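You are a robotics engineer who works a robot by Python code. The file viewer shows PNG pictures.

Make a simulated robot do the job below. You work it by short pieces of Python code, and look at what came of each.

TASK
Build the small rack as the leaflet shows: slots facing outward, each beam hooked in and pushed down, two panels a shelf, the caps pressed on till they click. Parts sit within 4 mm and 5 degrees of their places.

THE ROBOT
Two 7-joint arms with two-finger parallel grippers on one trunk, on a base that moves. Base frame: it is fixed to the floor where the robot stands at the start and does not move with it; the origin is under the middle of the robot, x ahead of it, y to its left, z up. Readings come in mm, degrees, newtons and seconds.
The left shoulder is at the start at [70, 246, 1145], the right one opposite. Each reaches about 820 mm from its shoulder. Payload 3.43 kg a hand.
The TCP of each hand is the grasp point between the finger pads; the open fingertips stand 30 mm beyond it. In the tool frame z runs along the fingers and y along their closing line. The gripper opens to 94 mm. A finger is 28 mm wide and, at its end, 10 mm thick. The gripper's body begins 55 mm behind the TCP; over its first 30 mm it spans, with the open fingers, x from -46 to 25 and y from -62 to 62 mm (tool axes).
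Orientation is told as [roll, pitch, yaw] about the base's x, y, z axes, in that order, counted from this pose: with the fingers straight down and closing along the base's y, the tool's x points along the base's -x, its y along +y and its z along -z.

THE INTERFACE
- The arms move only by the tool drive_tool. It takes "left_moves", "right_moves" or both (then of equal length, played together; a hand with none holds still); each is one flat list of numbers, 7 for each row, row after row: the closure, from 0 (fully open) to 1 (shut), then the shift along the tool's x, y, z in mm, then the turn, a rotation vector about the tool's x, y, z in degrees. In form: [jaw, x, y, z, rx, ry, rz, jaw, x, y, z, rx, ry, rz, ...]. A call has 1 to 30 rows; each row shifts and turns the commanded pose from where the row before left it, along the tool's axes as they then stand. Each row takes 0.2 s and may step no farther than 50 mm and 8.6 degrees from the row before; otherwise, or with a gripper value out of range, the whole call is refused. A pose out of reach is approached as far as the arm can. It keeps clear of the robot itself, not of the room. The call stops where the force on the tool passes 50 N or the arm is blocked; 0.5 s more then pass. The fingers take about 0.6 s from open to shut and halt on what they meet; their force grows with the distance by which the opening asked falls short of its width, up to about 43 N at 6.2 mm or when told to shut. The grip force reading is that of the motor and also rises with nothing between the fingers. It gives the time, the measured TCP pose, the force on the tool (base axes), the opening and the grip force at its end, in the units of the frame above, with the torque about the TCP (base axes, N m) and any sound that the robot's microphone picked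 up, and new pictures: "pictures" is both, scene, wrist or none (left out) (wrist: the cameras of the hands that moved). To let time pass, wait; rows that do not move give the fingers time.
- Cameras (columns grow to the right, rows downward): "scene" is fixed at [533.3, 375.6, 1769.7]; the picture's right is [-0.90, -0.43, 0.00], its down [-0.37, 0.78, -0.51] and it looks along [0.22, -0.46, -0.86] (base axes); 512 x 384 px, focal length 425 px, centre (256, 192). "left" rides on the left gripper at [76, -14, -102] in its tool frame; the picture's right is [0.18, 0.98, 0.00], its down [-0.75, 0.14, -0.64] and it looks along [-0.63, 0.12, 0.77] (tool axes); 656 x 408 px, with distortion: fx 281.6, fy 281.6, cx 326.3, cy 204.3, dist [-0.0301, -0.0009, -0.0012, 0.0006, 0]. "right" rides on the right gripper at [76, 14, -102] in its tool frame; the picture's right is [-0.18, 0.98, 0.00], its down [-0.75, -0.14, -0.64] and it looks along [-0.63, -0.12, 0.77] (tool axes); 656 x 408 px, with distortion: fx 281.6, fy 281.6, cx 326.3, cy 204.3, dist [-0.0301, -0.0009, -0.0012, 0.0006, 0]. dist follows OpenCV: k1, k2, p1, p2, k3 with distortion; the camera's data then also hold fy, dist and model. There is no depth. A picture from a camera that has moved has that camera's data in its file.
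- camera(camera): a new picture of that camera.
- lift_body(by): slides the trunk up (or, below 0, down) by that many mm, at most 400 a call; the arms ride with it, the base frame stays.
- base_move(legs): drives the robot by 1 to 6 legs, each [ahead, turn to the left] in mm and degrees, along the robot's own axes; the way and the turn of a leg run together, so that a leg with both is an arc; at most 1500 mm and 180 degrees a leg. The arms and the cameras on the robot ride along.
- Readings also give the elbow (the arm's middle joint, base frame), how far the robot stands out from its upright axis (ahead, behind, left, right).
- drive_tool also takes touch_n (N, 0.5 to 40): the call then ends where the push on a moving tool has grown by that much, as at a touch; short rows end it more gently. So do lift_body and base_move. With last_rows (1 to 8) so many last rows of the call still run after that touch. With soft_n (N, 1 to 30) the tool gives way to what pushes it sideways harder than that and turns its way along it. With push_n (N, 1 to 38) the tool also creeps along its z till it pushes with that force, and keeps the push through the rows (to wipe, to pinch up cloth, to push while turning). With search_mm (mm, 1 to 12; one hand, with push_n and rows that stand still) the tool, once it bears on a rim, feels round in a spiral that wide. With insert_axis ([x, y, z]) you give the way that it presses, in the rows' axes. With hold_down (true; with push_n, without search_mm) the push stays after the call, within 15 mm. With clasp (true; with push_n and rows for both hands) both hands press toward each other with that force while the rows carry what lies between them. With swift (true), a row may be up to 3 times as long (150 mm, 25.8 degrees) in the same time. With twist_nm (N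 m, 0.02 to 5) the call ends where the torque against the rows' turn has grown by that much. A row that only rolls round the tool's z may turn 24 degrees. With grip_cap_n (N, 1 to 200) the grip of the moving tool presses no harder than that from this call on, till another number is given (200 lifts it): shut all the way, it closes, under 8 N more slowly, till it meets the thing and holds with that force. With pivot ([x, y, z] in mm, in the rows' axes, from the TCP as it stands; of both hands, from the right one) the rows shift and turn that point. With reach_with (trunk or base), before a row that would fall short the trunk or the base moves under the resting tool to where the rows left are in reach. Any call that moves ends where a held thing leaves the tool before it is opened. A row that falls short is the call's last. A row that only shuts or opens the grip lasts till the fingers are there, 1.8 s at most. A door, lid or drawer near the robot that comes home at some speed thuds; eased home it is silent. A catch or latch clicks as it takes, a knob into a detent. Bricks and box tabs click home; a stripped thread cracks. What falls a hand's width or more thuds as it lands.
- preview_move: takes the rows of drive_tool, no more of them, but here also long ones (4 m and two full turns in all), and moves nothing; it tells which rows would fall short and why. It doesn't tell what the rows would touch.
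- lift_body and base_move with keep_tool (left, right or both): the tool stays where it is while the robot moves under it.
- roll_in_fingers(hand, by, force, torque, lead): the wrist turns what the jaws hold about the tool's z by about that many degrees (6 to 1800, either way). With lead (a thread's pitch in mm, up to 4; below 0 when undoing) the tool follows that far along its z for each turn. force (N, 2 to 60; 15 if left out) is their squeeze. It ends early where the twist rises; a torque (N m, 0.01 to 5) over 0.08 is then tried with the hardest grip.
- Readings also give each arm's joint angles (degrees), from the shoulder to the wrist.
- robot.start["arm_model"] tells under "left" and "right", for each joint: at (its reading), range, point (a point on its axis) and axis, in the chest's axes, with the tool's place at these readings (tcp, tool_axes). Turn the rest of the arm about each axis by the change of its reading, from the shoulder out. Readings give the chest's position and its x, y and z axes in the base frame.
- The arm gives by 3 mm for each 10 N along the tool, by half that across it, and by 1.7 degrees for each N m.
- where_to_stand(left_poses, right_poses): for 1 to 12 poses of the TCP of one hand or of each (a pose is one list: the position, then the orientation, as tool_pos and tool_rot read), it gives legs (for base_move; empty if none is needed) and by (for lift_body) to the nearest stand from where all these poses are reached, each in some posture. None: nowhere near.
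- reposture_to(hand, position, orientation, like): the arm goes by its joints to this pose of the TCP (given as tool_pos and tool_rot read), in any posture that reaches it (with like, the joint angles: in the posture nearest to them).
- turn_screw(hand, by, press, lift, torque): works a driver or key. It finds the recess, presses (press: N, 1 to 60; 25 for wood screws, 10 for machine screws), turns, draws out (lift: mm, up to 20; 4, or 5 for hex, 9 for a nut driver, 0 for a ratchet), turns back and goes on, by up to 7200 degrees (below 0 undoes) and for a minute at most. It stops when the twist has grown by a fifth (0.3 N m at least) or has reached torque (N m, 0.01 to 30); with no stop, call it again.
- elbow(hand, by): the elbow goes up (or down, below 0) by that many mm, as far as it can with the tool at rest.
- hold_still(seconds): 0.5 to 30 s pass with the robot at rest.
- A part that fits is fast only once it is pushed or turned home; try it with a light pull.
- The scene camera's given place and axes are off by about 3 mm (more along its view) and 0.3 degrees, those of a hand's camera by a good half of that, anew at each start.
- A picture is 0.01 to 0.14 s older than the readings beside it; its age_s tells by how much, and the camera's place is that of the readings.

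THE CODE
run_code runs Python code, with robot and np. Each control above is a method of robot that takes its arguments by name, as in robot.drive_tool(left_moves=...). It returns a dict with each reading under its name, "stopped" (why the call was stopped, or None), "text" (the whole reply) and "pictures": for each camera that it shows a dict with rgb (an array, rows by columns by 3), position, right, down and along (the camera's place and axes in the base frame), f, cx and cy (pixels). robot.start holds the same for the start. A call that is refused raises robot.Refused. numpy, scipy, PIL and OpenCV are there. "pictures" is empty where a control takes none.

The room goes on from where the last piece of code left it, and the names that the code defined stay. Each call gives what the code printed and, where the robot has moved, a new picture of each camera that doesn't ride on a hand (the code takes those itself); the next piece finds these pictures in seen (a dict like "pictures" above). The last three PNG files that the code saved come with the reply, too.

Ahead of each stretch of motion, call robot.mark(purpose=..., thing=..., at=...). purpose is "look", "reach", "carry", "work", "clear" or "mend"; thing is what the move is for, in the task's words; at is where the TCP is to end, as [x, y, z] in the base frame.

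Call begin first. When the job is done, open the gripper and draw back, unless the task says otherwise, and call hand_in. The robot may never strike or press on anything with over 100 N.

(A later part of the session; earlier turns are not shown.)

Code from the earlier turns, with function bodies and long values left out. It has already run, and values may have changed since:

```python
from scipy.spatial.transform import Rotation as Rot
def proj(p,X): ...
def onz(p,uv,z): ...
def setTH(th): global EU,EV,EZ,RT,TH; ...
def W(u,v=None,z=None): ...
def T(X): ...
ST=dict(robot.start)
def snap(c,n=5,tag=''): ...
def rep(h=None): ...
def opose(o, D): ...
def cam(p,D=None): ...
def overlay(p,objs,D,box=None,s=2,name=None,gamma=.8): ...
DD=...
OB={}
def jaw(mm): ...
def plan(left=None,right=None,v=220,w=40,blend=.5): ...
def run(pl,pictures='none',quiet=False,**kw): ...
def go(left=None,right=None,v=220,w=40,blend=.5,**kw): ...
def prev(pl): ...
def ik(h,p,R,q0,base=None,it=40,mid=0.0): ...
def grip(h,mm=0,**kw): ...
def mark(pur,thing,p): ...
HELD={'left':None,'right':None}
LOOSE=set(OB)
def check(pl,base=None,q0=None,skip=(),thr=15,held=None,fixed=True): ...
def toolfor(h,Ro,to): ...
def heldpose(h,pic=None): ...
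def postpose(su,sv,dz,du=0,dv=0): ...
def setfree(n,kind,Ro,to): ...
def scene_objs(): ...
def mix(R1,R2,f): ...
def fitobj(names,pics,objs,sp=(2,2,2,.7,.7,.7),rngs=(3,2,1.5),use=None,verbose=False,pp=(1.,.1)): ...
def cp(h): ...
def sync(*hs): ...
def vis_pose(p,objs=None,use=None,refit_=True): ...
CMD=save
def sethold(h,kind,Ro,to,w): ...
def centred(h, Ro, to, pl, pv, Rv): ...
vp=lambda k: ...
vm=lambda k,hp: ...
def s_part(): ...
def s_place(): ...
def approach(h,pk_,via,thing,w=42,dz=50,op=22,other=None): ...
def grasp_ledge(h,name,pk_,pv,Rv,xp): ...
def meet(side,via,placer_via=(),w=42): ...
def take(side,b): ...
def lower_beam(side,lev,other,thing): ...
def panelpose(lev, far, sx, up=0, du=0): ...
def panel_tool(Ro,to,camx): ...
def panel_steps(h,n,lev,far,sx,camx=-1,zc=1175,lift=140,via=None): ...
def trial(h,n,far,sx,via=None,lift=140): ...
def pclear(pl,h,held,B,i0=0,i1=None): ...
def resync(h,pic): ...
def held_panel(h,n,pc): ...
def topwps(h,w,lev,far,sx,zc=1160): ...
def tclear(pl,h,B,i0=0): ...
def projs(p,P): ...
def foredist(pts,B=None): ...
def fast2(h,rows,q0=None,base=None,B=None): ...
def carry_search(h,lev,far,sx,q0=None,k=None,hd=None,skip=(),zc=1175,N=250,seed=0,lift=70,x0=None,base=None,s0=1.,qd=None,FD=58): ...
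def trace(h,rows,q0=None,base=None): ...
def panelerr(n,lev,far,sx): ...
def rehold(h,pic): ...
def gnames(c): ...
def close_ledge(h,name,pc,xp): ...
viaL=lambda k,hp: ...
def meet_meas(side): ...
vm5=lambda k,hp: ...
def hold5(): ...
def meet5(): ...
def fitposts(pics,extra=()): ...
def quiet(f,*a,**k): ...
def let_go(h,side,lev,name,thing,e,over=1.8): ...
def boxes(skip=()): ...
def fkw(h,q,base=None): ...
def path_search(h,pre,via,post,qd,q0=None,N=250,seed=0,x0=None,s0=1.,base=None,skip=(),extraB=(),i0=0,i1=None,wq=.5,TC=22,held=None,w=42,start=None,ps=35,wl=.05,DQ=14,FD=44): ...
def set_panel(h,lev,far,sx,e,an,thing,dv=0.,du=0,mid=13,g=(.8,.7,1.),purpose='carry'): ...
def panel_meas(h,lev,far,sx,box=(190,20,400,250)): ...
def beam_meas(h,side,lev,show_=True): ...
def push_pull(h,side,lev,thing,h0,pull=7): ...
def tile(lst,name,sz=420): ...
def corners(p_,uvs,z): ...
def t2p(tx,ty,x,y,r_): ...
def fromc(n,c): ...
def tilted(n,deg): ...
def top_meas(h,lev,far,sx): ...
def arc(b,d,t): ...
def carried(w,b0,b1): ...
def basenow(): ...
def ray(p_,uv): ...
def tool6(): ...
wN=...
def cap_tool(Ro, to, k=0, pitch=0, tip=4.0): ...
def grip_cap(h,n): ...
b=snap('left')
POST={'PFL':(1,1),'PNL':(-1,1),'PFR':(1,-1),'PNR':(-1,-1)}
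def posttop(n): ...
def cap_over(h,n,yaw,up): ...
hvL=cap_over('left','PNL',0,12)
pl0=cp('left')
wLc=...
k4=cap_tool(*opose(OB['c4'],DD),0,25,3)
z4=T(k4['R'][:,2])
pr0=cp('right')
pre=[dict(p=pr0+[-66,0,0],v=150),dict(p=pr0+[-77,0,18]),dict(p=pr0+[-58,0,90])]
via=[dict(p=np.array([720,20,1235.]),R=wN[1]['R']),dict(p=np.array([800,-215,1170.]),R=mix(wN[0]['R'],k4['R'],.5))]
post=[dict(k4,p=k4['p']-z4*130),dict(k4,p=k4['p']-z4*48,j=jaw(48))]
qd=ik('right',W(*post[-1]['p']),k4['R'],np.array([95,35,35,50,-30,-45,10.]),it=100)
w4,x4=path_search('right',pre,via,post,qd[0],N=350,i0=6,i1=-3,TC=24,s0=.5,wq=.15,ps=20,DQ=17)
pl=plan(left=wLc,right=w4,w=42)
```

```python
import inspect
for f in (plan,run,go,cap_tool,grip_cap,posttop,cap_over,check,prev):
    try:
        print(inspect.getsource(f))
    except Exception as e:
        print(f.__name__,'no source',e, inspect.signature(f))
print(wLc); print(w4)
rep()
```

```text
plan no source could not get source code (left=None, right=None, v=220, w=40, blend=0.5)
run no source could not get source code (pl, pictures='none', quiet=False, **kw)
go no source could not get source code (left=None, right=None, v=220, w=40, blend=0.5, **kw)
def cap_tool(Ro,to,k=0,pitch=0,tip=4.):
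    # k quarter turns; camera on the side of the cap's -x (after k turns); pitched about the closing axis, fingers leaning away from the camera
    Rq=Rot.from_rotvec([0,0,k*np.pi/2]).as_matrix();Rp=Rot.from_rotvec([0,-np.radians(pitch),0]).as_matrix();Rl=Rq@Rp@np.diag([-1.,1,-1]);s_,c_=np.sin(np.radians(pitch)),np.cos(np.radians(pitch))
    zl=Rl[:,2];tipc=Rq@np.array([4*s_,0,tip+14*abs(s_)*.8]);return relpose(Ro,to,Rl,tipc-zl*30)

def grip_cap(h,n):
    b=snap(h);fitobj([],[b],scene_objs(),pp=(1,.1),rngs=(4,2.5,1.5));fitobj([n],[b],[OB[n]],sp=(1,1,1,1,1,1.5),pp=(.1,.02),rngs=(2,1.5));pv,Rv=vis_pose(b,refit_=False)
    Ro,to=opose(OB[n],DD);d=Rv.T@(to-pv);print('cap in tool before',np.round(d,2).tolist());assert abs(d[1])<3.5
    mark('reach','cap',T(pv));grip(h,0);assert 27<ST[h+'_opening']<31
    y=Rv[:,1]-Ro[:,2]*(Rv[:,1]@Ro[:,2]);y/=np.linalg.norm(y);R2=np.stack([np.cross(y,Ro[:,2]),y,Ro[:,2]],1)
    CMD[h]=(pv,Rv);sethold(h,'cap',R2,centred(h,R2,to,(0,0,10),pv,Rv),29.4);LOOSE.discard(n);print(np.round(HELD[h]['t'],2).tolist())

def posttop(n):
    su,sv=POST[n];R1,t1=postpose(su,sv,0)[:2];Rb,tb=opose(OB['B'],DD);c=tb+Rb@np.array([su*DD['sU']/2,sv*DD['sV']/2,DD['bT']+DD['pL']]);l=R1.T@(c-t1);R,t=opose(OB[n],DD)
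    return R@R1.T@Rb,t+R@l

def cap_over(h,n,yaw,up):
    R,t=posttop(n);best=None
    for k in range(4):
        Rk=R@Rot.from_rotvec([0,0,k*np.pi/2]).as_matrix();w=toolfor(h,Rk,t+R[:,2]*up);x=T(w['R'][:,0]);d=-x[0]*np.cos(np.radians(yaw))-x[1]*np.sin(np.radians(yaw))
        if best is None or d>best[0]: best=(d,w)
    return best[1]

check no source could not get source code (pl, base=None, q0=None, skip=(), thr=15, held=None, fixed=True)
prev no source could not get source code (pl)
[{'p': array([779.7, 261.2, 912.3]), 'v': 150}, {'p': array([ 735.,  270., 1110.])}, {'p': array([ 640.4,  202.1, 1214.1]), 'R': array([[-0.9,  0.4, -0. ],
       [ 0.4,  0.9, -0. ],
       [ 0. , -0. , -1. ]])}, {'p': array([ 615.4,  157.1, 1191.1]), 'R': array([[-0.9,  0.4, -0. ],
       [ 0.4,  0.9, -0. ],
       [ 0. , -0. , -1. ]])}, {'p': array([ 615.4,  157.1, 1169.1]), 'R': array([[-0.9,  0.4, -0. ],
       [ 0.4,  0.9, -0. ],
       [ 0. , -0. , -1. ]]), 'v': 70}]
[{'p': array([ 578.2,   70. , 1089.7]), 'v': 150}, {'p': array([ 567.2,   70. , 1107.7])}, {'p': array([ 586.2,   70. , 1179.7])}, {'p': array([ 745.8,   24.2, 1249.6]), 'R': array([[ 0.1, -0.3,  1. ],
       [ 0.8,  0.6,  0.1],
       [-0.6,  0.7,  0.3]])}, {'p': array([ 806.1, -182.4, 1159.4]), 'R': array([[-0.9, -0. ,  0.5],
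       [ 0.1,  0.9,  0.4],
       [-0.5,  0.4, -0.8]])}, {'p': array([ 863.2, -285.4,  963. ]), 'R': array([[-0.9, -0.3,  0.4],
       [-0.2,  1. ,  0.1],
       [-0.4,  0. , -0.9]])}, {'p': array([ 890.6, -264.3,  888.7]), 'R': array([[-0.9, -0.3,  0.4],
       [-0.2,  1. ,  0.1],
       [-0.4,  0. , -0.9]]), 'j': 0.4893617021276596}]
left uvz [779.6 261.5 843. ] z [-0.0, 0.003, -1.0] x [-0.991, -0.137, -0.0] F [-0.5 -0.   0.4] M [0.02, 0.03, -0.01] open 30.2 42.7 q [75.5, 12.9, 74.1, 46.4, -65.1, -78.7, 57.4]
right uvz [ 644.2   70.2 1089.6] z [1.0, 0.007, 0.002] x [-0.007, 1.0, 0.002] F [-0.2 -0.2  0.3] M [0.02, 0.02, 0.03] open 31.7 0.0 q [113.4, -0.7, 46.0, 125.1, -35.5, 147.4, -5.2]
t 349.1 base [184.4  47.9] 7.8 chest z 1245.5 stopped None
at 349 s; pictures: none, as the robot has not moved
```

```python
w4b=[dict(w) for w in w4]
w4b[0]['p']=w4[0]['p']+np.array([-6.,0,0]); w4b[1]['p']=w4[1]['p']+np.array([-4.,0,0])
pl=plan(left=wLc,right=w4b,w=42)
print(type(pl), {k:(len(v) if hasattr(v,'__len__') else v) for k,v in pl.items()} if isinstance(pl,dict) else len(pl))
check(pl,thr=15); prev(pl)
```

```text
<class 'dict'> {'left': 30, 'right': 30}
rows 30 ik err 0.0 joint margin {'left': [36, 2, 0], 'right': [4, 6, 3]} end q {'left': [117, 29, 79, 104, -33, -106, 98], 'right': [94, 41, 38, 55, -22, -40, -35]}
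  near: left held-table 3.1@0; left tip-table 5.1@0; right tip-S2n 9.1@2; right finger-S2n 11.0@1; left held-PNL 12.1@29; left tip-PNL 14.4@29
30 rows: every row is in reach
at 349 s; pictures: scene
```

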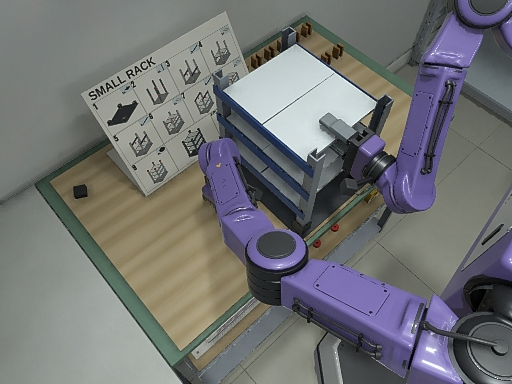

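```python
mark('carry','cap',T(wLc[-1]['p']))
r=run(pl)
a=snap('left','capL'); b=snap('right','capR')
```

```text
>> ["left joints allow a turn about the tool's z of: [310.0, -140.0]", "right joints allow a turn about the tool's z of: [240.0, -150.0]"]
left err [-0.5 -0.3  0.4] [0.06, -0.04, -0.01]
left uvz [ 614.9  156.8 1169.5] z [-0.002, -0.0, -1.0] x [-1.0, -0.003, 0.002] F [-0.1 -0.5 -0.7] M [0.01, 0.01, 0.05] open 30.1 42.6 q [117.7, 28.9, 79.0, 103.8, -32.5, -105.7, 97.9]
t 355.9 base [184.4  47.9] 7.8 chest z 1244.9 stopped None
right err [-1.9  0.3 -1.2] [0.14, 0.11, -0.16]
right uvz [ 888.7 -264.   887.5] z [0.334, 0.259, -0.906] x [-0.72, -0.55, -0.423] F [-0.2 -0.4 -0.6] M [0.02, 0.03, 0.03] open 47.7 0.0 q [91.0, 43.8, 47.5, 55.1, -32.3, -42.3, -29.2]
t 355.9 base [184.4  47.9] 7.8 chest z 1244.9 stopped None
Traceback (most recent call last):
  File "code202", line 3, in <module>
    a=snap('left','capL'); b=snap('right','capR')
  File "code9", line 12, in snap
    p=avg(c,n); p.pop('fl'); p['cam']=c; p['tag']=tag; p['id']=len(PICS)
  File "code2", line 4, in avg
    for i in range(n):
             ~~~~~^^^
TypeError: 'str' object cannot be interpreted as an integer
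at 356 s; pictures: scene
```

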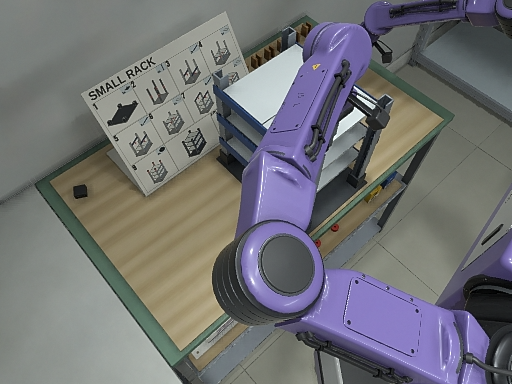

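```python
a=snap('left'); b=snap('right')
from PIL import Image
def sv(p,name,box=None,s=2,g=0.7):
    im=(255*(np.clip(np.asarray(p['rgb'],float),0,255)/255)**g).astype(np.uint8); I=Image.fromarray(im)
    if box: I=I.crop(box)
    I.resize((I.width*s,I.height*s),Image.LANCZOS).save(name+'.png')
sv(a,'a'); sv(b,'b')
```

```text
at 356 s; pictures: a.png, b.png
```

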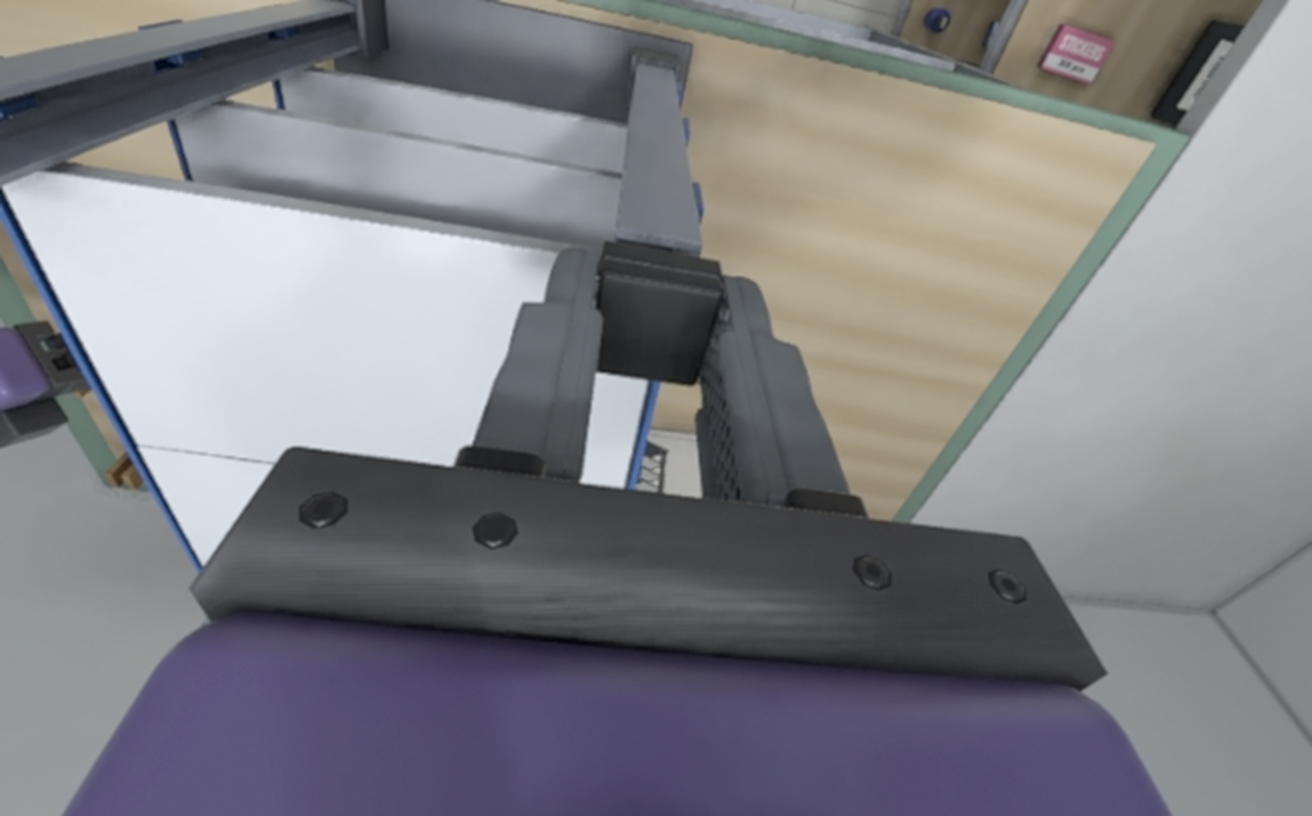

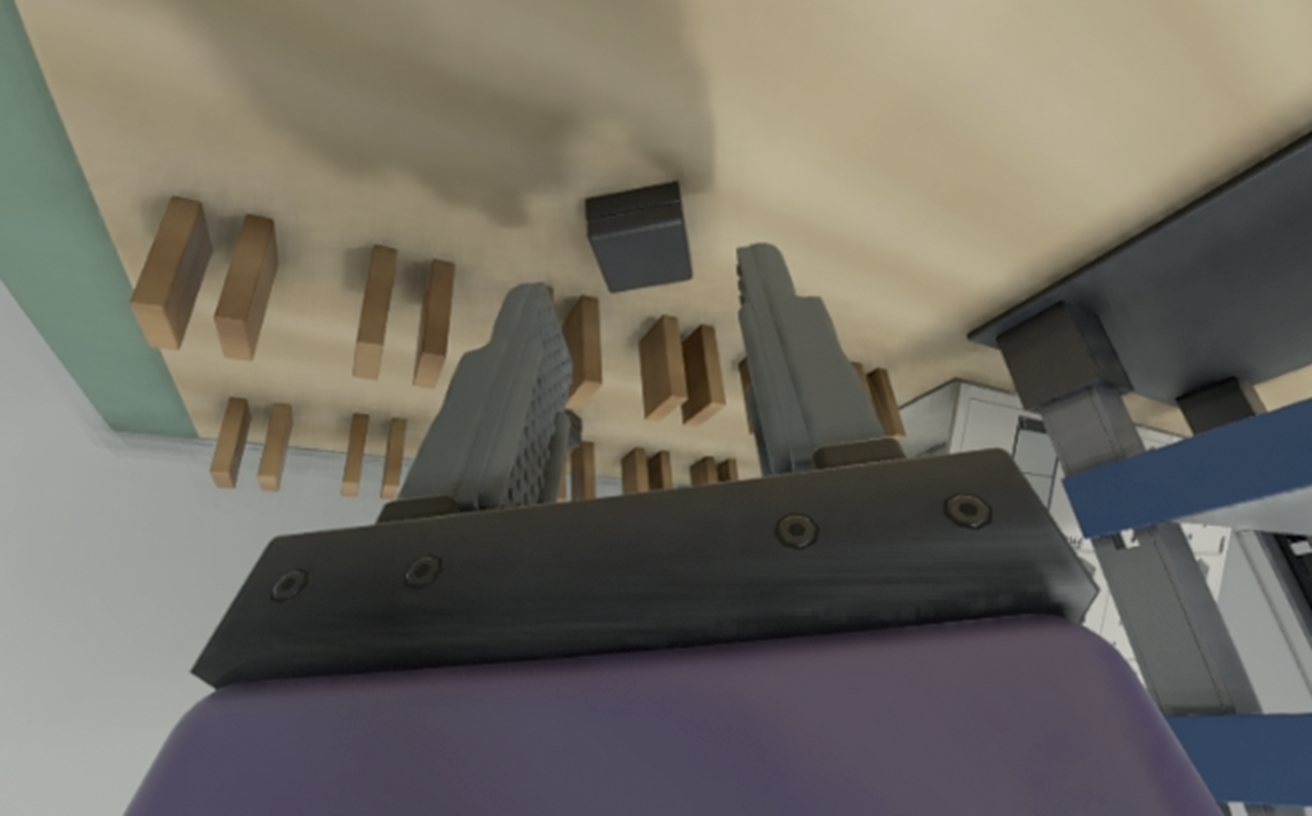

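```python
objs=scene_objs()
fitobj([],[a],objs,pp=(1,.1),rngs=(4,2.5,1.5),verbose=True)
pv,Rv=vis_pose(a,refit_=False); print('vis tcp',np.round(T(pv),1), 'cmd',np.round(T(CMD['left'][0]),1))
Ro,to=heldpose('left',a); setfree('c2','cap',Ro,to)
overlay(a,objs+[OB['c2']],DD,box=(270,60,400,210),s=8,name='a',gamma=.6)
sv(a,'a2',box=(270,60,400,210),s=8,g=.6)
print(HELD['left'])
print([ (n,np.round(T(posttop(n)[1]),1).tolist()) for n in POST])
```

```text
rng 4 n 986 med [(244, 986, 0.73)]
rng 2.5 n 1084 med [(244, 1084, 0.45)]
rng 1.5 n 1084 med [(244, 1084, 0.48)]
244 left [1.46, 0.6, -0.55, -0.14, -0.0, 0.03]
vis tcp [ 615.2  156.6 1170.3] cmd [ 615.4  157.1 1169.1]
Traceback (most recent call last):
  File "code204", line 5, in <module>
    overlay(a,objs+[OB['c2']],DD,box=(270,60,400,210),s=8,name='a',gamma=.6)
    ~~~~~~~^^^^^^^^^^^^^^^^^^^^^^^^^^^^^^^^^^^^^^^^^^^^^^^^^^^^^^^^^^^^^^^^^
ValueError: unknown file extension:
at 356 s; pictures: none, as the robot has not moved
```

```python
overlay(a,objs+[OB['c2']],DD,box=(270,60,400,210),s=8,name='a.png',gamma=.6)
sv(a,'a2',box=(270,60,400,210),s=8,g=.6)
print(HELD['left'])
print([ (n,np.round(T(posttop(n)[1]),1).tolist()) for n in POST])
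print(OB['c2'], OB['PNL']); print(DD)
```

```text
83866), 'p203.z': np.float64(-0.29585714616596215), 'p203.rx': np.float64(0.039184766890933864), 'p203.ry': np.float64(0.011414489945386672), 'p203.rz': np.float64(-0.058541801543669024), 'p204.x': np.float64(-0.5656560669835453), 'p204.y': np.float64(-0.07887436004656628), 'p204.z': np.float64(0.35854451040742985), 'p204.rx': np.float64(0.00863447797435412), 'p204.ry': np.float64(0.005598714261956887), 'p204.rz': np.float64(-0.024247692903801236), 'p206.x': np.float64(-0.7077501960683426), 'p206.y': np.float64(0.26787779803961215), 'p206.z': np.float64(-0.7120712503854034), 'p206.rx': np.float64(0.08241487522899156), 'p206.ry': np.float64(0.005716833428149721), 'p206.rz': np.float64(-0.022874995274929043), 'p207.x': np.float64(-0.30276627005592355), 'p207.y': np.float64(-0.9934688274574897), 'p207.z': np.float64(-0.09785646793071316), 'p207.rx': np.float64(-0.05721193264951194), 'p207.ry': np.float64(0.023788745486164973), 'p207.rz': np.float64(-0.05110905431983253), 'L2b.u': np.float64(754.0970853453199), 'L2b.v': np.float64(171.9140831369291), 'L2b.z': np.float64(1081.0839838711593), 'L2b.ru': np.float64(-0.10266078686473136), 'L2b.rv': np.float64(-0.259382510780285), 'L2b.rz': np.float64(0.1709919797800514), 'p208.x': np.float64(0.1862404530145292), 'p208.y': np.float64(0.018307749499278048), 'p208.z': np.float64(-0.342687647303936), 'p208.rx': np.float64(-0.026819108452182848), 'p208.ry': np.float64(0.029927878056317716), 'p208.rz': np.float64(0.015372189644846948), 'p209.x': np.float64(0.5462580273581699), 'p209.y': np.float64(-0.4939117969354789), 'p209.z': np.float64(0.7178273355535764), 'p209.rx': np.float64(-0.03994256136145506), 'p209.ry': np.float64(0.012649223972310828), 'p209.rz': np.float64(-0.008584792394223285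), 'p211.x': np.float64(0.0866425391397324), 'p211.y': np.float64(1.0374456635967544), 'p211.z': np.float64(-0.11931301449878613), 'p211.rx': np.float64(0.03748767073640464), 'p211.ry': np.float64(-0.04028141292644493), 'p211.rz': np.float64(-0.01323144519721225), 'p213.x': np.float64(0.2349374555984687), 'p213.y': np.float64(0.13749689537264956), 'p213.z': np.float64(-0.5929180834803213), 'p213.rx': np.float64(-0.010268994336854053), 'p213.ry': np.float64(-0.014974272087098832), 'p213.rz': np.float64(-0.031785659909198384), 'p215.x': np.float64(0.26061095286909086), 'p215.y': np.float64(0.10903170594655572), 'p215.z': np.float64(-0.3593254319746211), 'p215.rx': np.float64(-0.020169805000969633), 'p215.ry': np.float64(0.03721955173887274), 'p215.rz': np.float64(0.010719214582067177), 'p216.x': np.float64(0.5456734132566113), 'p216.y': np.float64(0.4417400297880763), 'p216.z': np.float64(-0.11336744824002624), 'p216.rx': np.float64(0.030802516877648362), 'p216.ry': np.float64(-0.00034236931008376105), 'p216.rz': np.float64(0.04087297120395222), 'p218.x': np.float64(0.30083188266991534), 'p218.y': np.float64(-0.20279924074212813), 'p218.z': np.float64(-0.2639063751482483), 'p218.rx': np.float64(-0.0023159525647151236), 'p218.ry': np.float64(0.04794930274523747), 'p218.rz': np.float64(0.06697697441756827), 'p219.x': np.float64(-0.3032447432320953), 'p219.y': np.float64(0.13091256602175733), 'p219.z': np.float64(-0.3106772032000313), 'p219.rx': np.float64(-0.029145321579398472), 'p219.ry': np.float64(-0.0068396531082771895), 'p219.rz': np.float64(-0.026733662425459003), 'p221.x': np.float64(0.28764919258718014), 'p221.y': np.float64(-0.2539172477674311), 'p221.z': np.float64(-0.4732881265128091), 'p221.rx': np.float64(-0.02263321809693237), 'p221.ry': np.float64(0.048147651537958615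), 'p221.rz': np.float64(0.04216608482624459), 'S2f.u': np.float64(878.5024102674143), 'S2f.v': np.float64(56.249287805748125), 'S2f.z': np.float64(1090.387854441687), 'S2f.ru': 0.0, 'S2f.rv': 0.0, 'S2f.rz': 0.0, 'p223.x': np.float64(-2.1837197743191967), 'p223.y': np.float64(-0.12286038934287896), 'p223.z': np.float64(3.013987170782561), 'p223.rx': np.float64(0.08029301177449065), 'p223.ry': np.float64(-0.5306651915333215), 'p223.rz': np.float64(-0.49916783082183225), 'p225.x': np.float64(0.09326194688636494), 'p225.y': np.float64(-0.15407296251690658), 'p225.z': np.float64(0.12817551056928866), 'p225.rx': np.float64(-0.02238067116299422), 'p225.ry': np.float64(-0.01008259046557986), 'p225.rz': np.float64(0.0041829878500951176), 'p226.x': np.float64(-0.11253897905505186), 'p226.y': np.float64(0.18294311965769403), 'p226.z': np.float64(-0.13759580698854884), 'p226.rx': np.float64(0.012886327057637004), 'p226.ry': np.float64(0.006185540814396506), 'p226.rz': np.float64(-0.0020687272472151757), 'p228.x': np.float64(0.10559274737930327), 'p228.y': np.float64(0.25334784384187264), 'p228.z': np.float64(0.05832203403332113), 'p228.rx': np.float64(0.017032906606397454), 'p228.ry': np.float64(-0.008924372335083206), 'p228.rz': np.float64(-0.0047161850624562645), 'p229.x': np.float64(-0.9618101680753257), 'p229.y': np.float64(1.021602166492818), 'p229.z': np.float64(1.2108758005025977), 'p229.rx': np.float64(0.04484231613829941), 'p229.ry': np.float64(-0.06661263710829285), 'p229.rz': np.float64(0.07190797579695225), 'p230.x': np.float64(0.5330726028018856), 'p230.y': np.float64(1.0728679257883362), 'p230.z': np.float64(-0.2643240937143977), 'p230.rx': np.float64(-0.03908436106258452), 'p230.ry': np.float64(-0.03965905375766782), 'p230.rz': np.float64(-0.04184717010682029), 'p232.x':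 np.float64(0.0033657428058886593), 'p232.y': np.float64(-0.0007854751022976082), 'p232.z': np.float64(-0.010770378510549012), 'p232.rx': np.float64(-4.817817016306866e-05), 'p232.ry': np.float64(7.2234539376189e-05), 'p232.rz': np.float64(-1.5187517813601315e-05), 'p233.x': np.float64(-0.13493300781972467), 'p233.y': np.float64(0.7798420597647296), 'p233.z': np.float64(0.07602754137101599), 'p233.rx': np.float64(-0.019952287506495487), 'p233.ry': np.float64(0.09516773454984492), 'p233.rz': np.float64(-0.0270505476112033), 'p235.x': np.float64(-0.45990560320064794), 'p235.y': np.float64(-0.6628708289467969), 'p235.z': np.float64(1.1154549549272315), 'p235.rx': np.float64(-0.04891809563060826), 'p235.ry': np.float64(-0.028337096480201066), 'p235.rz': np.float64(-0.03176436436159738), 'p236.x': np.float64(0.06945414467325715), 'p236.y': np.float64(2.304887697203294), 'p236.z': np.float64(-0.24461139206283125), 'p236.rx': np.float64(0.033166666040725226), 'p236.ry': np.float64(0.0681672055598805), 'p236.rz': np.float64(-0.03615803544159787), 'p238.x': np.float64(0.005032942299281631), 'p238.y': np.float64(-0.5209711102307674), 'p238.z': np.float64(0.33250979748591886), 'p238.rx': np.float64(-0.041178840982746774), 'p238.ry': np.float64(-0.02238677604337265), 'p238.rz': np.float64(-0.0548414604460221), 'p239.x': np.float64(-0.6120802665018956), 'p239.y': np.float64(0.8574842154165525), 'p239.z': np.float64(0.1154177573516996), 'p239.rx': np.float64(-0.02563246807596753), 'p239.ry': np.float64(0.08128422465762225), 'p239.rz': np.float64(-0.03529385677113497), 'p241.x': np.float64(-0.04181379225925855), 'p241.y': np.float64(-0.8141601548861295), 'p241.z': np.float64(0.30876303057369076), 'p241.rx': np.float64(-0.05808990300003656), 'p241.ry': np.float64(-0.020946564440510584),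 'p241.rz': np.float64(-0.05090799281092773), 'S2n.u': np.float64(751.2029880718711), 'S2n.v': np.float64(56.29380520654017), 'S2n.z': np.float64(1089.6130190032927), 'S2n.ru': 0.0, 'S2n.rv': 0.0, 'S2n.rz': 0.0, 'p242.x': np.float64(0.0018991505939491141), 'p242.y': np.float64(-0.007223371137526917), 'p242.z': np.float64(0.015511357800630838), 'p242.rx': np.float64(-0.0007050669551045962), 'p242.ry': np.float64(-0.0011267146664279463), 'p242.rz': np.float64(-0.0004363259420854136), 'p244.x': np.float64(1.4626306172906316), 'p244.y': np.float64(0.596521918778601), 'p244.z': np.float64(-0.5527191271951251), 'p244.rx': np.float64(-0.1405094928456532), 'p244.ry': np.float64(-0.003467376117627332), 'p244.rz': np.float64(0.03494178444047165), 'c2.z': np.float64(1138.0555828396944), 'c2.ru': 0.0, 'c2.rv': 0.0, 'c2.rz': 0.0}
at 356 s; pictures: a.png, a2.png
```

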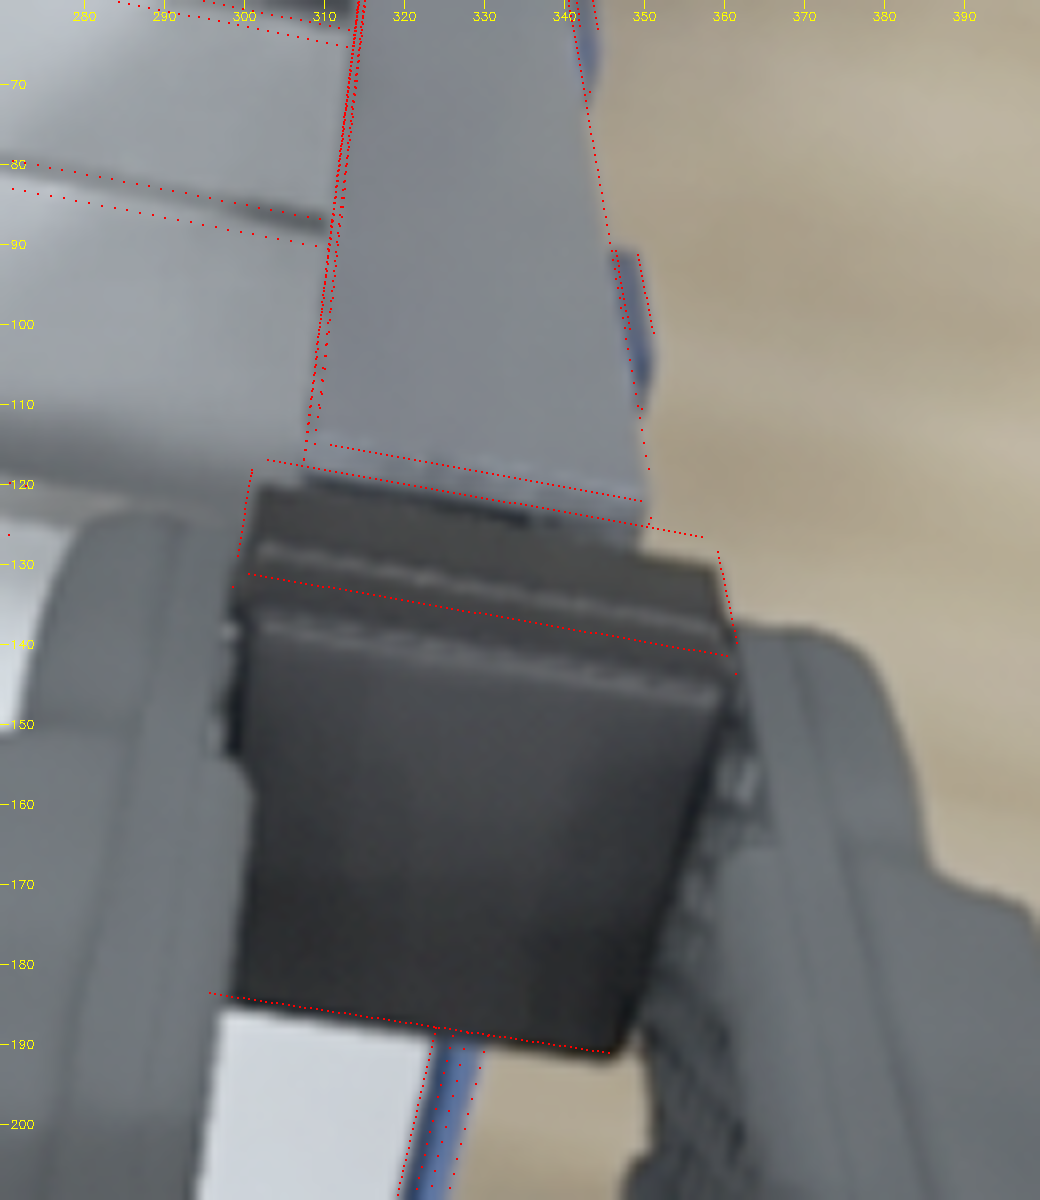

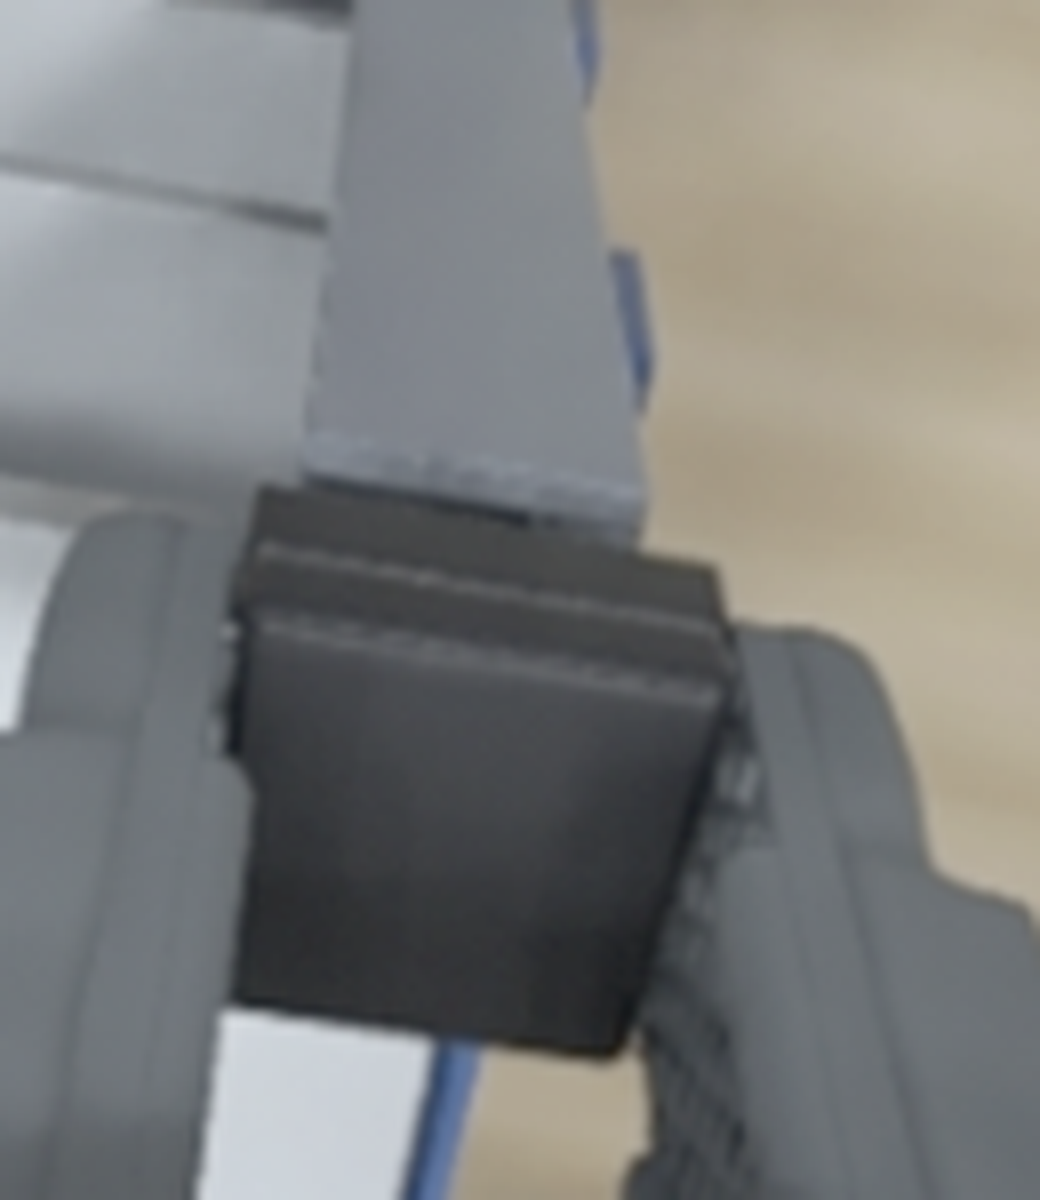

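```python
fitobj([],[b],scene_objs(),pp=(1,.1),rngs=(4,2.5,1.5),verbose=True)
pvb,Rvb=vis_pose(b,refit_=False); print('vis tcp',np.round(T(pvb),1))
overlay(b,[OB['c4']],DD,box=(280,80,360,160),s=12,name='b.png',gamma=.5)
sv(b,'b2',box=(280,80,360,160),s=12,g=.45)
print(np.round(T(opose(OB['c4'],DD)[1]),1)); print({k:round(float(DD[k]),2) for k in DD if '.' not in k})
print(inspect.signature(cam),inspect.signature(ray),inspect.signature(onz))
print(OB['c4'])
```

```text
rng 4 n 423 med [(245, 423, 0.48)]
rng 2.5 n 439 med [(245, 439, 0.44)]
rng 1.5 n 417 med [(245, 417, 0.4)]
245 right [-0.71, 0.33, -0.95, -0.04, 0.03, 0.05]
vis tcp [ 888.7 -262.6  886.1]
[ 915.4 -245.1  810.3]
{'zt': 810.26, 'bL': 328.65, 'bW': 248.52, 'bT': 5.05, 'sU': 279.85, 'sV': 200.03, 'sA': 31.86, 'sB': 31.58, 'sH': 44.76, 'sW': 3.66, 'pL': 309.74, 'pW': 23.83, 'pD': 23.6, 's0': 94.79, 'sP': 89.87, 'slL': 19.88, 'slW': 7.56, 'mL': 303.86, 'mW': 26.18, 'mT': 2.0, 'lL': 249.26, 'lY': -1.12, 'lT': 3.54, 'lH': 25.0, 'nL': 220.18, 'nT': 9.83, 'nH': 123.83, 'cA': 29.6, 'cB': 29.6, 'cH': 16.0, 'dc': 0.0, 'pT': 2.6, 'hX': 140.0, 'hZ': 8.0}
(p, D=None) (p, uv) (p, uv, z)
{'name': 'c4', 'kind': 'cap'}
at 356 s; pictures: b.png, b2.png
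```

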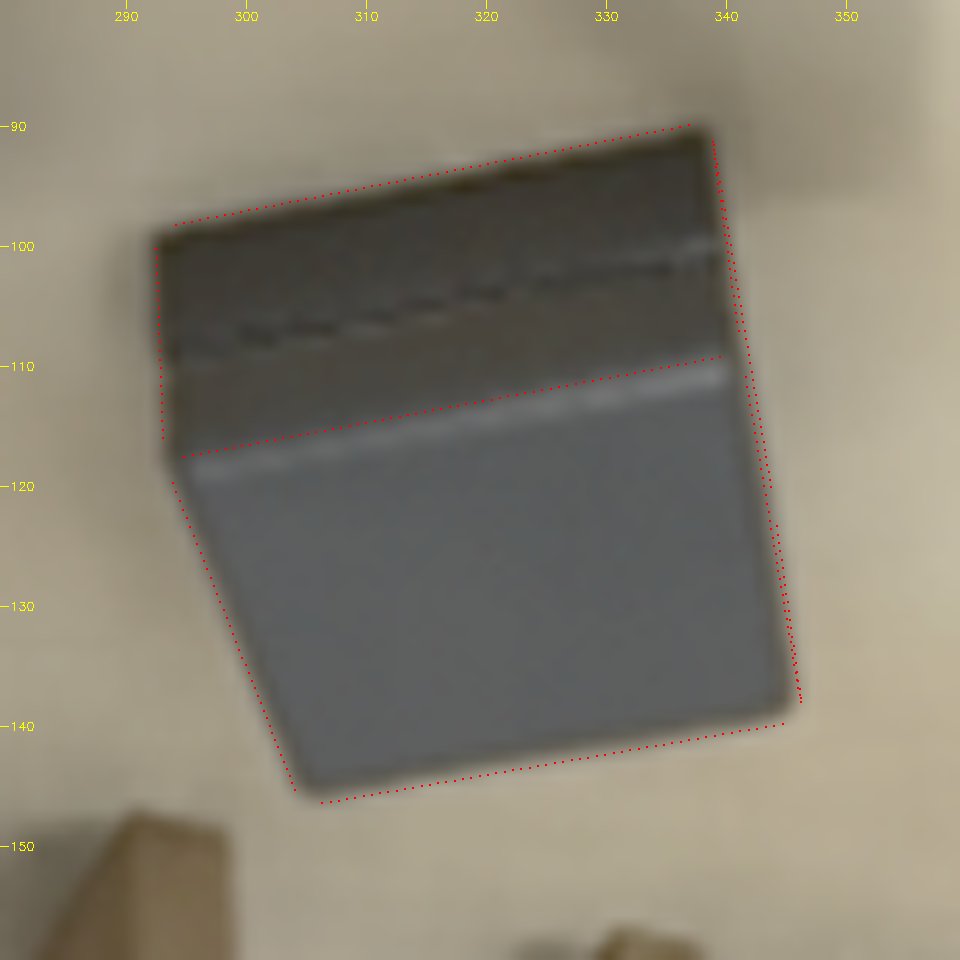

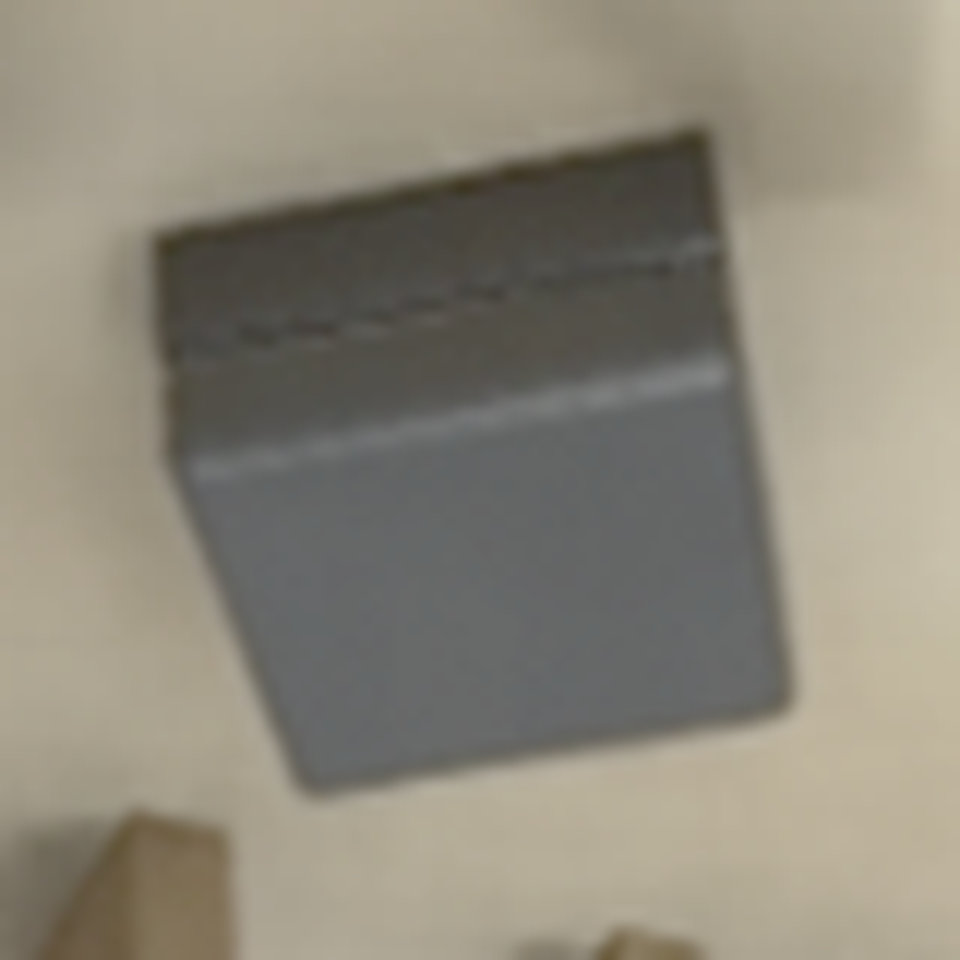

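```python
from scipy.ndimage import map_coordinates
import cv2
def projp(p,P):
    c=cam(p,DD) 
    return c
c_=cam(a,DD); print(type(c_), (c_.keys() if isinstance(c_,dict) else [np.shape(x) for x in c_]))
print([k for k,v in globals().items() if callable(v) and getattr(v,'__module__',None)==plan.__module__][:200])
```

```text
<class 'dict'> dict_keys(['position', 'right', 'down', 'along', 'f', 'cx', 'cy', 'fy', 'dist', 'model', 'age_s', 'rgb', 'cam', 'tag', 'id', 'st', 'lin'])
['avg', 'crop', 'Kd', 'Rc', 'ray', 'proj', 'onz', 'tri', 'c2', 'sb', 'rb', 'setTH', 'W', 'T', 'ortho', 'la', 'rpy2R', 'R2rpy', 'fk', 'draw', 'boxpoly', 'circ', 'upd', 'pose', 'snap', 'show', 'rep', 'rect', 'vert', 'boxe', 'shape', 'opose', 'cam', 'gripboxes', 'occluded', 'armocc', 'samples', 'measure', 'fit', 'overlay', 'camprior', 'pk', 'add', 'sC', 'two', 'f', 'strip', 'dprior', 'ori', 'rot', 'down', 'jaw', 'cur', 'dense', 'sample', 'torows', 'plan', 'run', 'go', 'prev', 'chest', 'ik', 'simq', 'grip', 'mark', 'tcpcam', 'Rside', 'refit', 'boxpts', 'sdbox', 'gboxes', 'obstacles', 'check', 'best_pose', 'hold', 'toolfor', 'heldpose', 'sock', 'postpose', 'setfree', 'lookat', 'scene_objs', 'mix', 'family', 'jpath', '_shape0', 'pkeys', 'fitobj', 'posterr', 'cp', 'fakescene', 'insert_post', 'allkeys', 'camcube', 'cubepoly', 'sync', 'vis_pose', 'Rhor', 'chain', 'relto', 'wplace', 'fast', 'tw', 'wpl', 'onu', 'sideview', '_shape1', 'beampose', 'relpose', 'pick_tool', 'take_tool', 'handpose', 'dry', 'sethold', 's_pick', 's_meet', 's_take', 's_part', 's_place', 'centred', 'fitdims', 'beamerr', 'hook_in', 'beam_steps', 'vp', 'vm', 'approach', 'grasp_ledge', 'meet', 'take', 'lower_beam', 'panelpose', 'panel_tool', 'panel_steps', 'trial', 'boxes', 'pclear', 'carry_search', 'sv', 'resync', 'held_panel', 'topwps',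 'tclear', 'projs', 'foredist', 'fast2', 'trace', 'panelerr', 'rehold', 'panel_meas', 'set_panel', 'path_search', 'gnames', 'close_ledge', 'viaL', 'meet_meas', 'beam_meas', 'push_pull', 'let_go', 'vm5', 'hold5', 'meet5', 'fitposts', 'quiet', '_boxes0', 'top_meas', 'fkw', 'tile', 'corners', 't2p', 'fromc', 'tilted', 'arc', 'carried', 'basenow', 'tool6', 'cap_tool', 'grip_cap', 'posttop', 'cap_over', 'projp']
at 356 s; pictures: none, as the robot has not moved
```

```python
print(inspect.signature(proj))
def gray(p): return np.asarray(p['rgb'],float)
def edge_prof(p,P0,P1,dirv,rng=2.5,n=25,step=.1):
    # mean colour profile when the 3D segment P0-P1 is shifted along dirv (mm)
    c=cam(p,DD);im=gray(p);ss=np.arange(-rng,rng+1e-6,step);out=[]
    for s in ss:
        P=P0[None]+np.linspace(0,1,n)[:,None]*(P1-P0)[None]+dirv*s
        uv=np.asarray(proj(c,P)).reshape(-1,2)
        out.append([map_coordinates(im[...,k],[uv[:,1],uv[:,0]],order=3,prefilter=True,mode='nearest').mean() for k in range(3)])
    return ss,np.array(out)
def edge_at(p,P0,P1,dirv,rng=2.5,n=25):
    c=cam(p,DD);
    if 'spl' not in p:
        from scipy.ndimage import spline_filter
        im=(gray(p)/255)**2.2; p['spl']=[spline_filter(im[...,k],3) for k in range(3)]
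    ss=np.arange(-rng,rng+1e-6,.05);P=P0[None,None]+np.linspace(0,1,n)[None,:,None]*(P1-P0)+ss[:,None,None]*dirv
    uv=np.asarray(proj(c,P.reshape(-1,3))).reshape(-1,2)
    pr=np.stack([map_coordinates(s_,[uv[:,1],uv[:,0]],order=3,prefilter=False,mode='nearest').reshape(len(ss),n).mean(1) for s_ in p['spl']],1)
    g=np.linalg.norm(np.gradient(pr,axis=0),axis=1);pk_=[i for i in range(1,len(g)-1) if g[i]>=g[i-1] and g[i]>g[i+1] and g[i]>.25*g.max()]
    return [(round(float(ss[i]),2),round(float(g[i]*1e3*np.sign(np.gradient(pr.sum(1))[i])),1)) for i in pk_]
def capgauge(p,Ro,to,rng=2.5):
    # axes turned so that x points to the camera
    c=cam(p,DD);k=max(range(4),key=lambda k:(Ro@Rot.from_rotvec([0,0,k*np.pi/2]).as_matrix())[:,0]@(c['position']-to));R=Ro@Rot.from_rotvec([0,0,k*np.pi/2]).as_matrix()
    X,Y,Z=R.T;h=14.8;F=lambda x,y,z:to+X*x+Y*y+Z*z
    print(' near bottom L',edge_at(p,F(h,-12,0),F(h,-3,0),X,rng),'R',edge_at(p,F(h,3,0),F(h,12,0),X,rng))
    print(' near top',edge_at(p,F(h,-11,16),F(h,11,16),X,rng))
    print(' far top L',edge_at(p,F(-h,-12,16),F(-h,-3,16),X,rng),'R',edge_at(p,F(-h,3,16),F(-h,12,16),X,rng))
    print(' side +y',edge_at(p,F(h,h,1),F(h,h,5),Y,rng),' side -y',edge_at(p,F(h,-h,1),F(h,-h,5),Y,rng))
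    print(' top +y',edge_at(p,F(10,h,16),F(-10,h,16),Y,rng),' top -y',edge_at(p,F(10,-h,16),F(-10,-h,16),Y,rng))
    print(' X',np.round(T(X),2),'Y',np.round(T(Y),2))
def postgauge(p,n,rng=2.5):
    Ro,to=posttop(n);c=cam(p,DD);k=max(range(4),key=lambda k:(Ro@Rot.from_rotvec([0,0,k*np.pi/2]).as_matrix())[:,0]@(c['position']-to));R=Ro@Rot.from_rotvec([0,0,k*np.pi/2]).as_matrix()
    X,Y,Z=R.T;h=12;F=lambda x,y,z:to+X*x+Y*y+Z*z
    print(n,np.round(T(to),2),' X',np.round(T(X),2),'Y',np.round(T(Y),2))
    print(' near top L',edge_at(p,F(h,-10,0),F(h,-1,0),X,rng+1.5),'R',edge_at(p,F(h,1,0),F(h,10,0),X,rng+1.5))
    print(' side +y',edge_at(p,F(h,h,-3),F(h,h,-25),Y,rng),' side -y',edge_at(p,F(h,-h,-3),F(h,-h,-25),Y,rng))
    print(' low +y',edge_at(p,F(h,h,-70),F(h,h,-110),Y,rng),' low -y',edge_at(p,F(h,-h,-70),F(h,-h,-110),Y,rng))
print('c4');capgauge(b,*opose(OB['c4'],DD))
print('c2');capgauge(a,*opose(OB['c2'],DD));print(np.round(T(opose(OB['c2'],DD)[1]),2))
postgauge(a,'PNL')
```

```text
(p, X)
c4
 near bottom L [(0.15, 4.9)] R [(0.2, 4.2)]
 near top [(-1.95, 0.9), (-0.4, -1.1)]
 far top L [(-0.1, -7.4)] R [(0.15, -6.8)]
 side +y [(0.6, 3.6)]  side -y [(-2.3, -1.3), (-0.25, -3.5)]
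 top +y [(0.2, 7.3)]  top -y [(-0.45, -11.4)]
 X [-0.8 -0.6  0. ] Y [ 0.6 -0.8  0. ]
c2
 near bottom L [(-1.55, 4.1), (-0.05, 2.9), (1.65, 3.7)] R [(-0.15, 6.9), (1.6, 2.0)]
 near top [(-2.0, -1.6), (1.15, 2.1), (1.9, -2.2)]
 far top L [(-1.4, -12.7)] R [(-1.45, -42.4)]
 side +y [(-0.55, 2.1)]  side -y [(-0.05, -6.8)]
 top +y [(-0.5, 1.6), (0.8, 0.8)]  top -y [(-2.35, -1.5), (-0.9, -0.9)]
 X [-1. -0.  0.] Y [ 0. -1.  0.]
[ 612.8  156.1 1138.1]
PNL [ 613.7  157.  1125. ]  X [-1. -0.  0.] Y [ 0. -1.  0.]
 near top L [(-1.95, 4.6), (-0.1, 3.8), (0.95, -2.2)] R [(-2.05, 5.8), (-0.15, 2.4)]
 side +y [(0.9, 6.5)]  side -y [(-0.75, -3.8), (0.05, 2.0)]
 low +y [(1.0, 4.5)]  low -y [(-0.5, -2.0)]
at 356 s; pictures: none, as the robot has not moved
```

```python
Ro,to=opose(OB['c2'],DD); to2=to+1.55*EU+0.4*EV
capgauge(a,Ro,to2); print(np.round(T(to2),2), 'in tool',np.round(Rv.T@(to2-pv),2), 'axes in tool',np.round(Rv.T@Ro,3))
print(HELD['left']['t'], np.round(Rv.T@(to-pv),2))
overlay(a,[OB['PNL']],DD,box=(295,105,370,140),s=14,name='a.png',gamma=.8)
def zoom(p,name,box,s=12,g=.7):
    im=(255*(np.clip(np.asarray(p['rgb'],float),0,255)/255)**g).astype(np.uint8); I=Image.fromarray(im).crop(box); I.resize((I.width*s,I.height*s),Image.BICUBIC).save(name)
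zoom(a,'a2.png',(295,105,370,140),14,1.0)
Rp,tp=posttop('PNL'); print('post axis',np.round(T(Rp[:,2]),4), 'yaw',np.round(T(Rp[:,0]),4))
```

```text
near bottom L [(-0.0, 4.8), (1.5, 2.6)] R [(1.4, 7.1)]
 near top [(-2.0, 1.8), (-1.15, -1.1), (-0.45, -1.7)]
 far top L [(0.15, -13.4)] R [(0.1, -43.7)]
 side +y [(-0.0, 4.5)]  side -y [(-0.4, -17.1)]
 top +y [(-0.1, 1.4)]  top -y [(-1.95, -1.3), (-0.5, -0.9)]
 X [-1. -0.  0.] Y [ 0. -1.  0.]
[ 614.3  156.5 1138.1] in tool [ 1.  -0.  32.2] axes in tool [[-1. -0. -0.]
 [-0.  1.  0.]
 [ 0.  0. -1.]]
[ 1.6 -0.  32.1] [ 2.5 -0.4 32.2]
post axis [0. 0. 1.] yaw [ 1.  0. -0.]
at 356 s; pictures: a.png, a2.png
```

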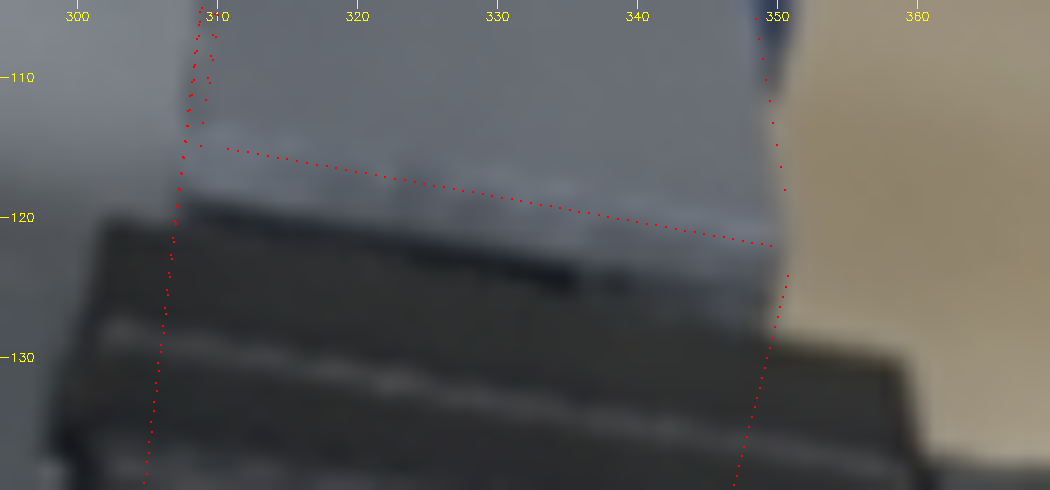

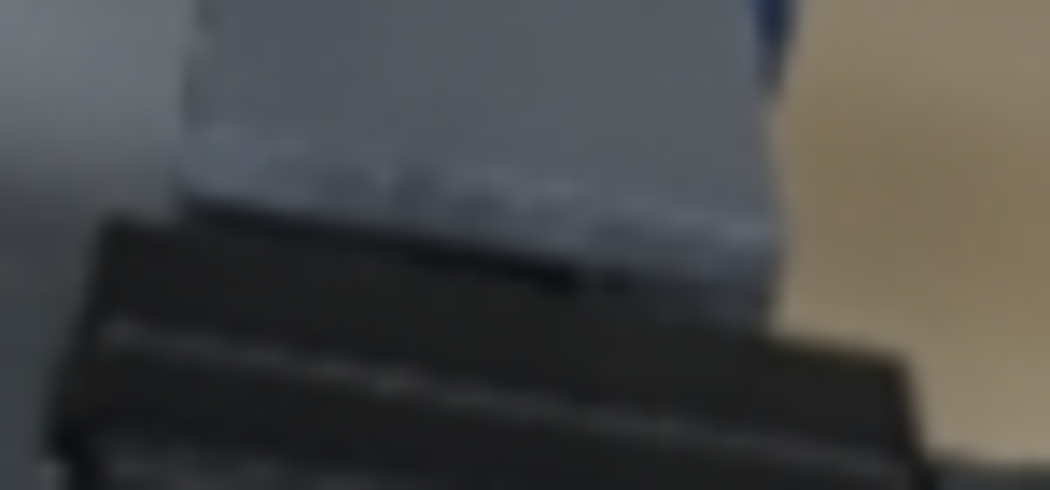

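```python
p0,R0_=CMD['left']
d=-1.4*EU+0.35*EV
mark('carry','cap',T(p0+d-23*EZ))
pl=plan(left=[{'p':p0+d-7*EZ,'v':25},{'p':p0+d-24*EZ,'v':12}])
print(len(pl['left']))
r=run(pl,touch_n=5)
print(r['text'][:900])
a=snap('left'); zoom(a,'a.png',(270,60,400,210),7,.7)
```

```text
60
>> ["left joints allow a turn about the tool's z of: [320.0, -100.0]"]
>> ["left joints allow a turn about the tool's z of: [200.0, -30.0]"]
left err [-1.   0.3  1.6] [0.16, -0.04, -0.01]
left uvz [ 626.2  -91.3 1146.7] z [-0.002, 0.002, -1.0] x [-1.0, -0.003, 0.002] F [-1.5 -0.8  0.4] M [0.0, 0.02, 0.0] open 30.1 43.2 q [113.2, -18.9, 80.3, 60.8, -29.6, -104.4, 102.3]
t 368.8 base [184.4  47.9] 7.8 chest z 1245.3 stopped None
t: 368.8
left_tool_pos: [542.4, -325.9, 1146.7]
left_tool_rot: [0.1, 0.1, -22.5]
left_wrist_force: [-1.7, -0.2, 0.4]
left_moment: [0.01, 0.02, 0.0]
left_opening: 30.1
left_grasp_force: 43.2
left_joint angles: [113.2, -18.9, 80.3, 60.8, -29.6, -104.4, 102.3]
left_elbow: [527.0, 9.4, 1345.7]
right_tool_pos: [718.2, -586.7, 887.8]
right_tool_rot: [0.2, -25.0, 14.6]
right_wrist_force: [-0.5, 0.2, 0.8]
right_moment: [0.0, 0.0, 0.01]
right_opening: 47.7
right_grasp_force: 0.0
right_joint angles: [90.9, 43.7, 47.5, 55.0, -32.3, -42.2, -29.2]
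right_elbow: [365.3, -520.5, 1230.6]
left joints allow a turn about the tool's z of: [200.0, -30.0]
trunk travel left (down, up): [-825.0, 15.0]
robot x, y, heading: [188.6, -27.0, -14.9]
stands out: [692.0, 272.0, 315.0, 513.0]
chest position: [190.4, -29.3, 1245.3]
chest axes: [[0.9663, -0.2573, -0.0002], [0.2573, 0.9663, 0.0003], [0.0001, -0.0003, 1.0]]
at 369 s; pictures: scene, a.png
```

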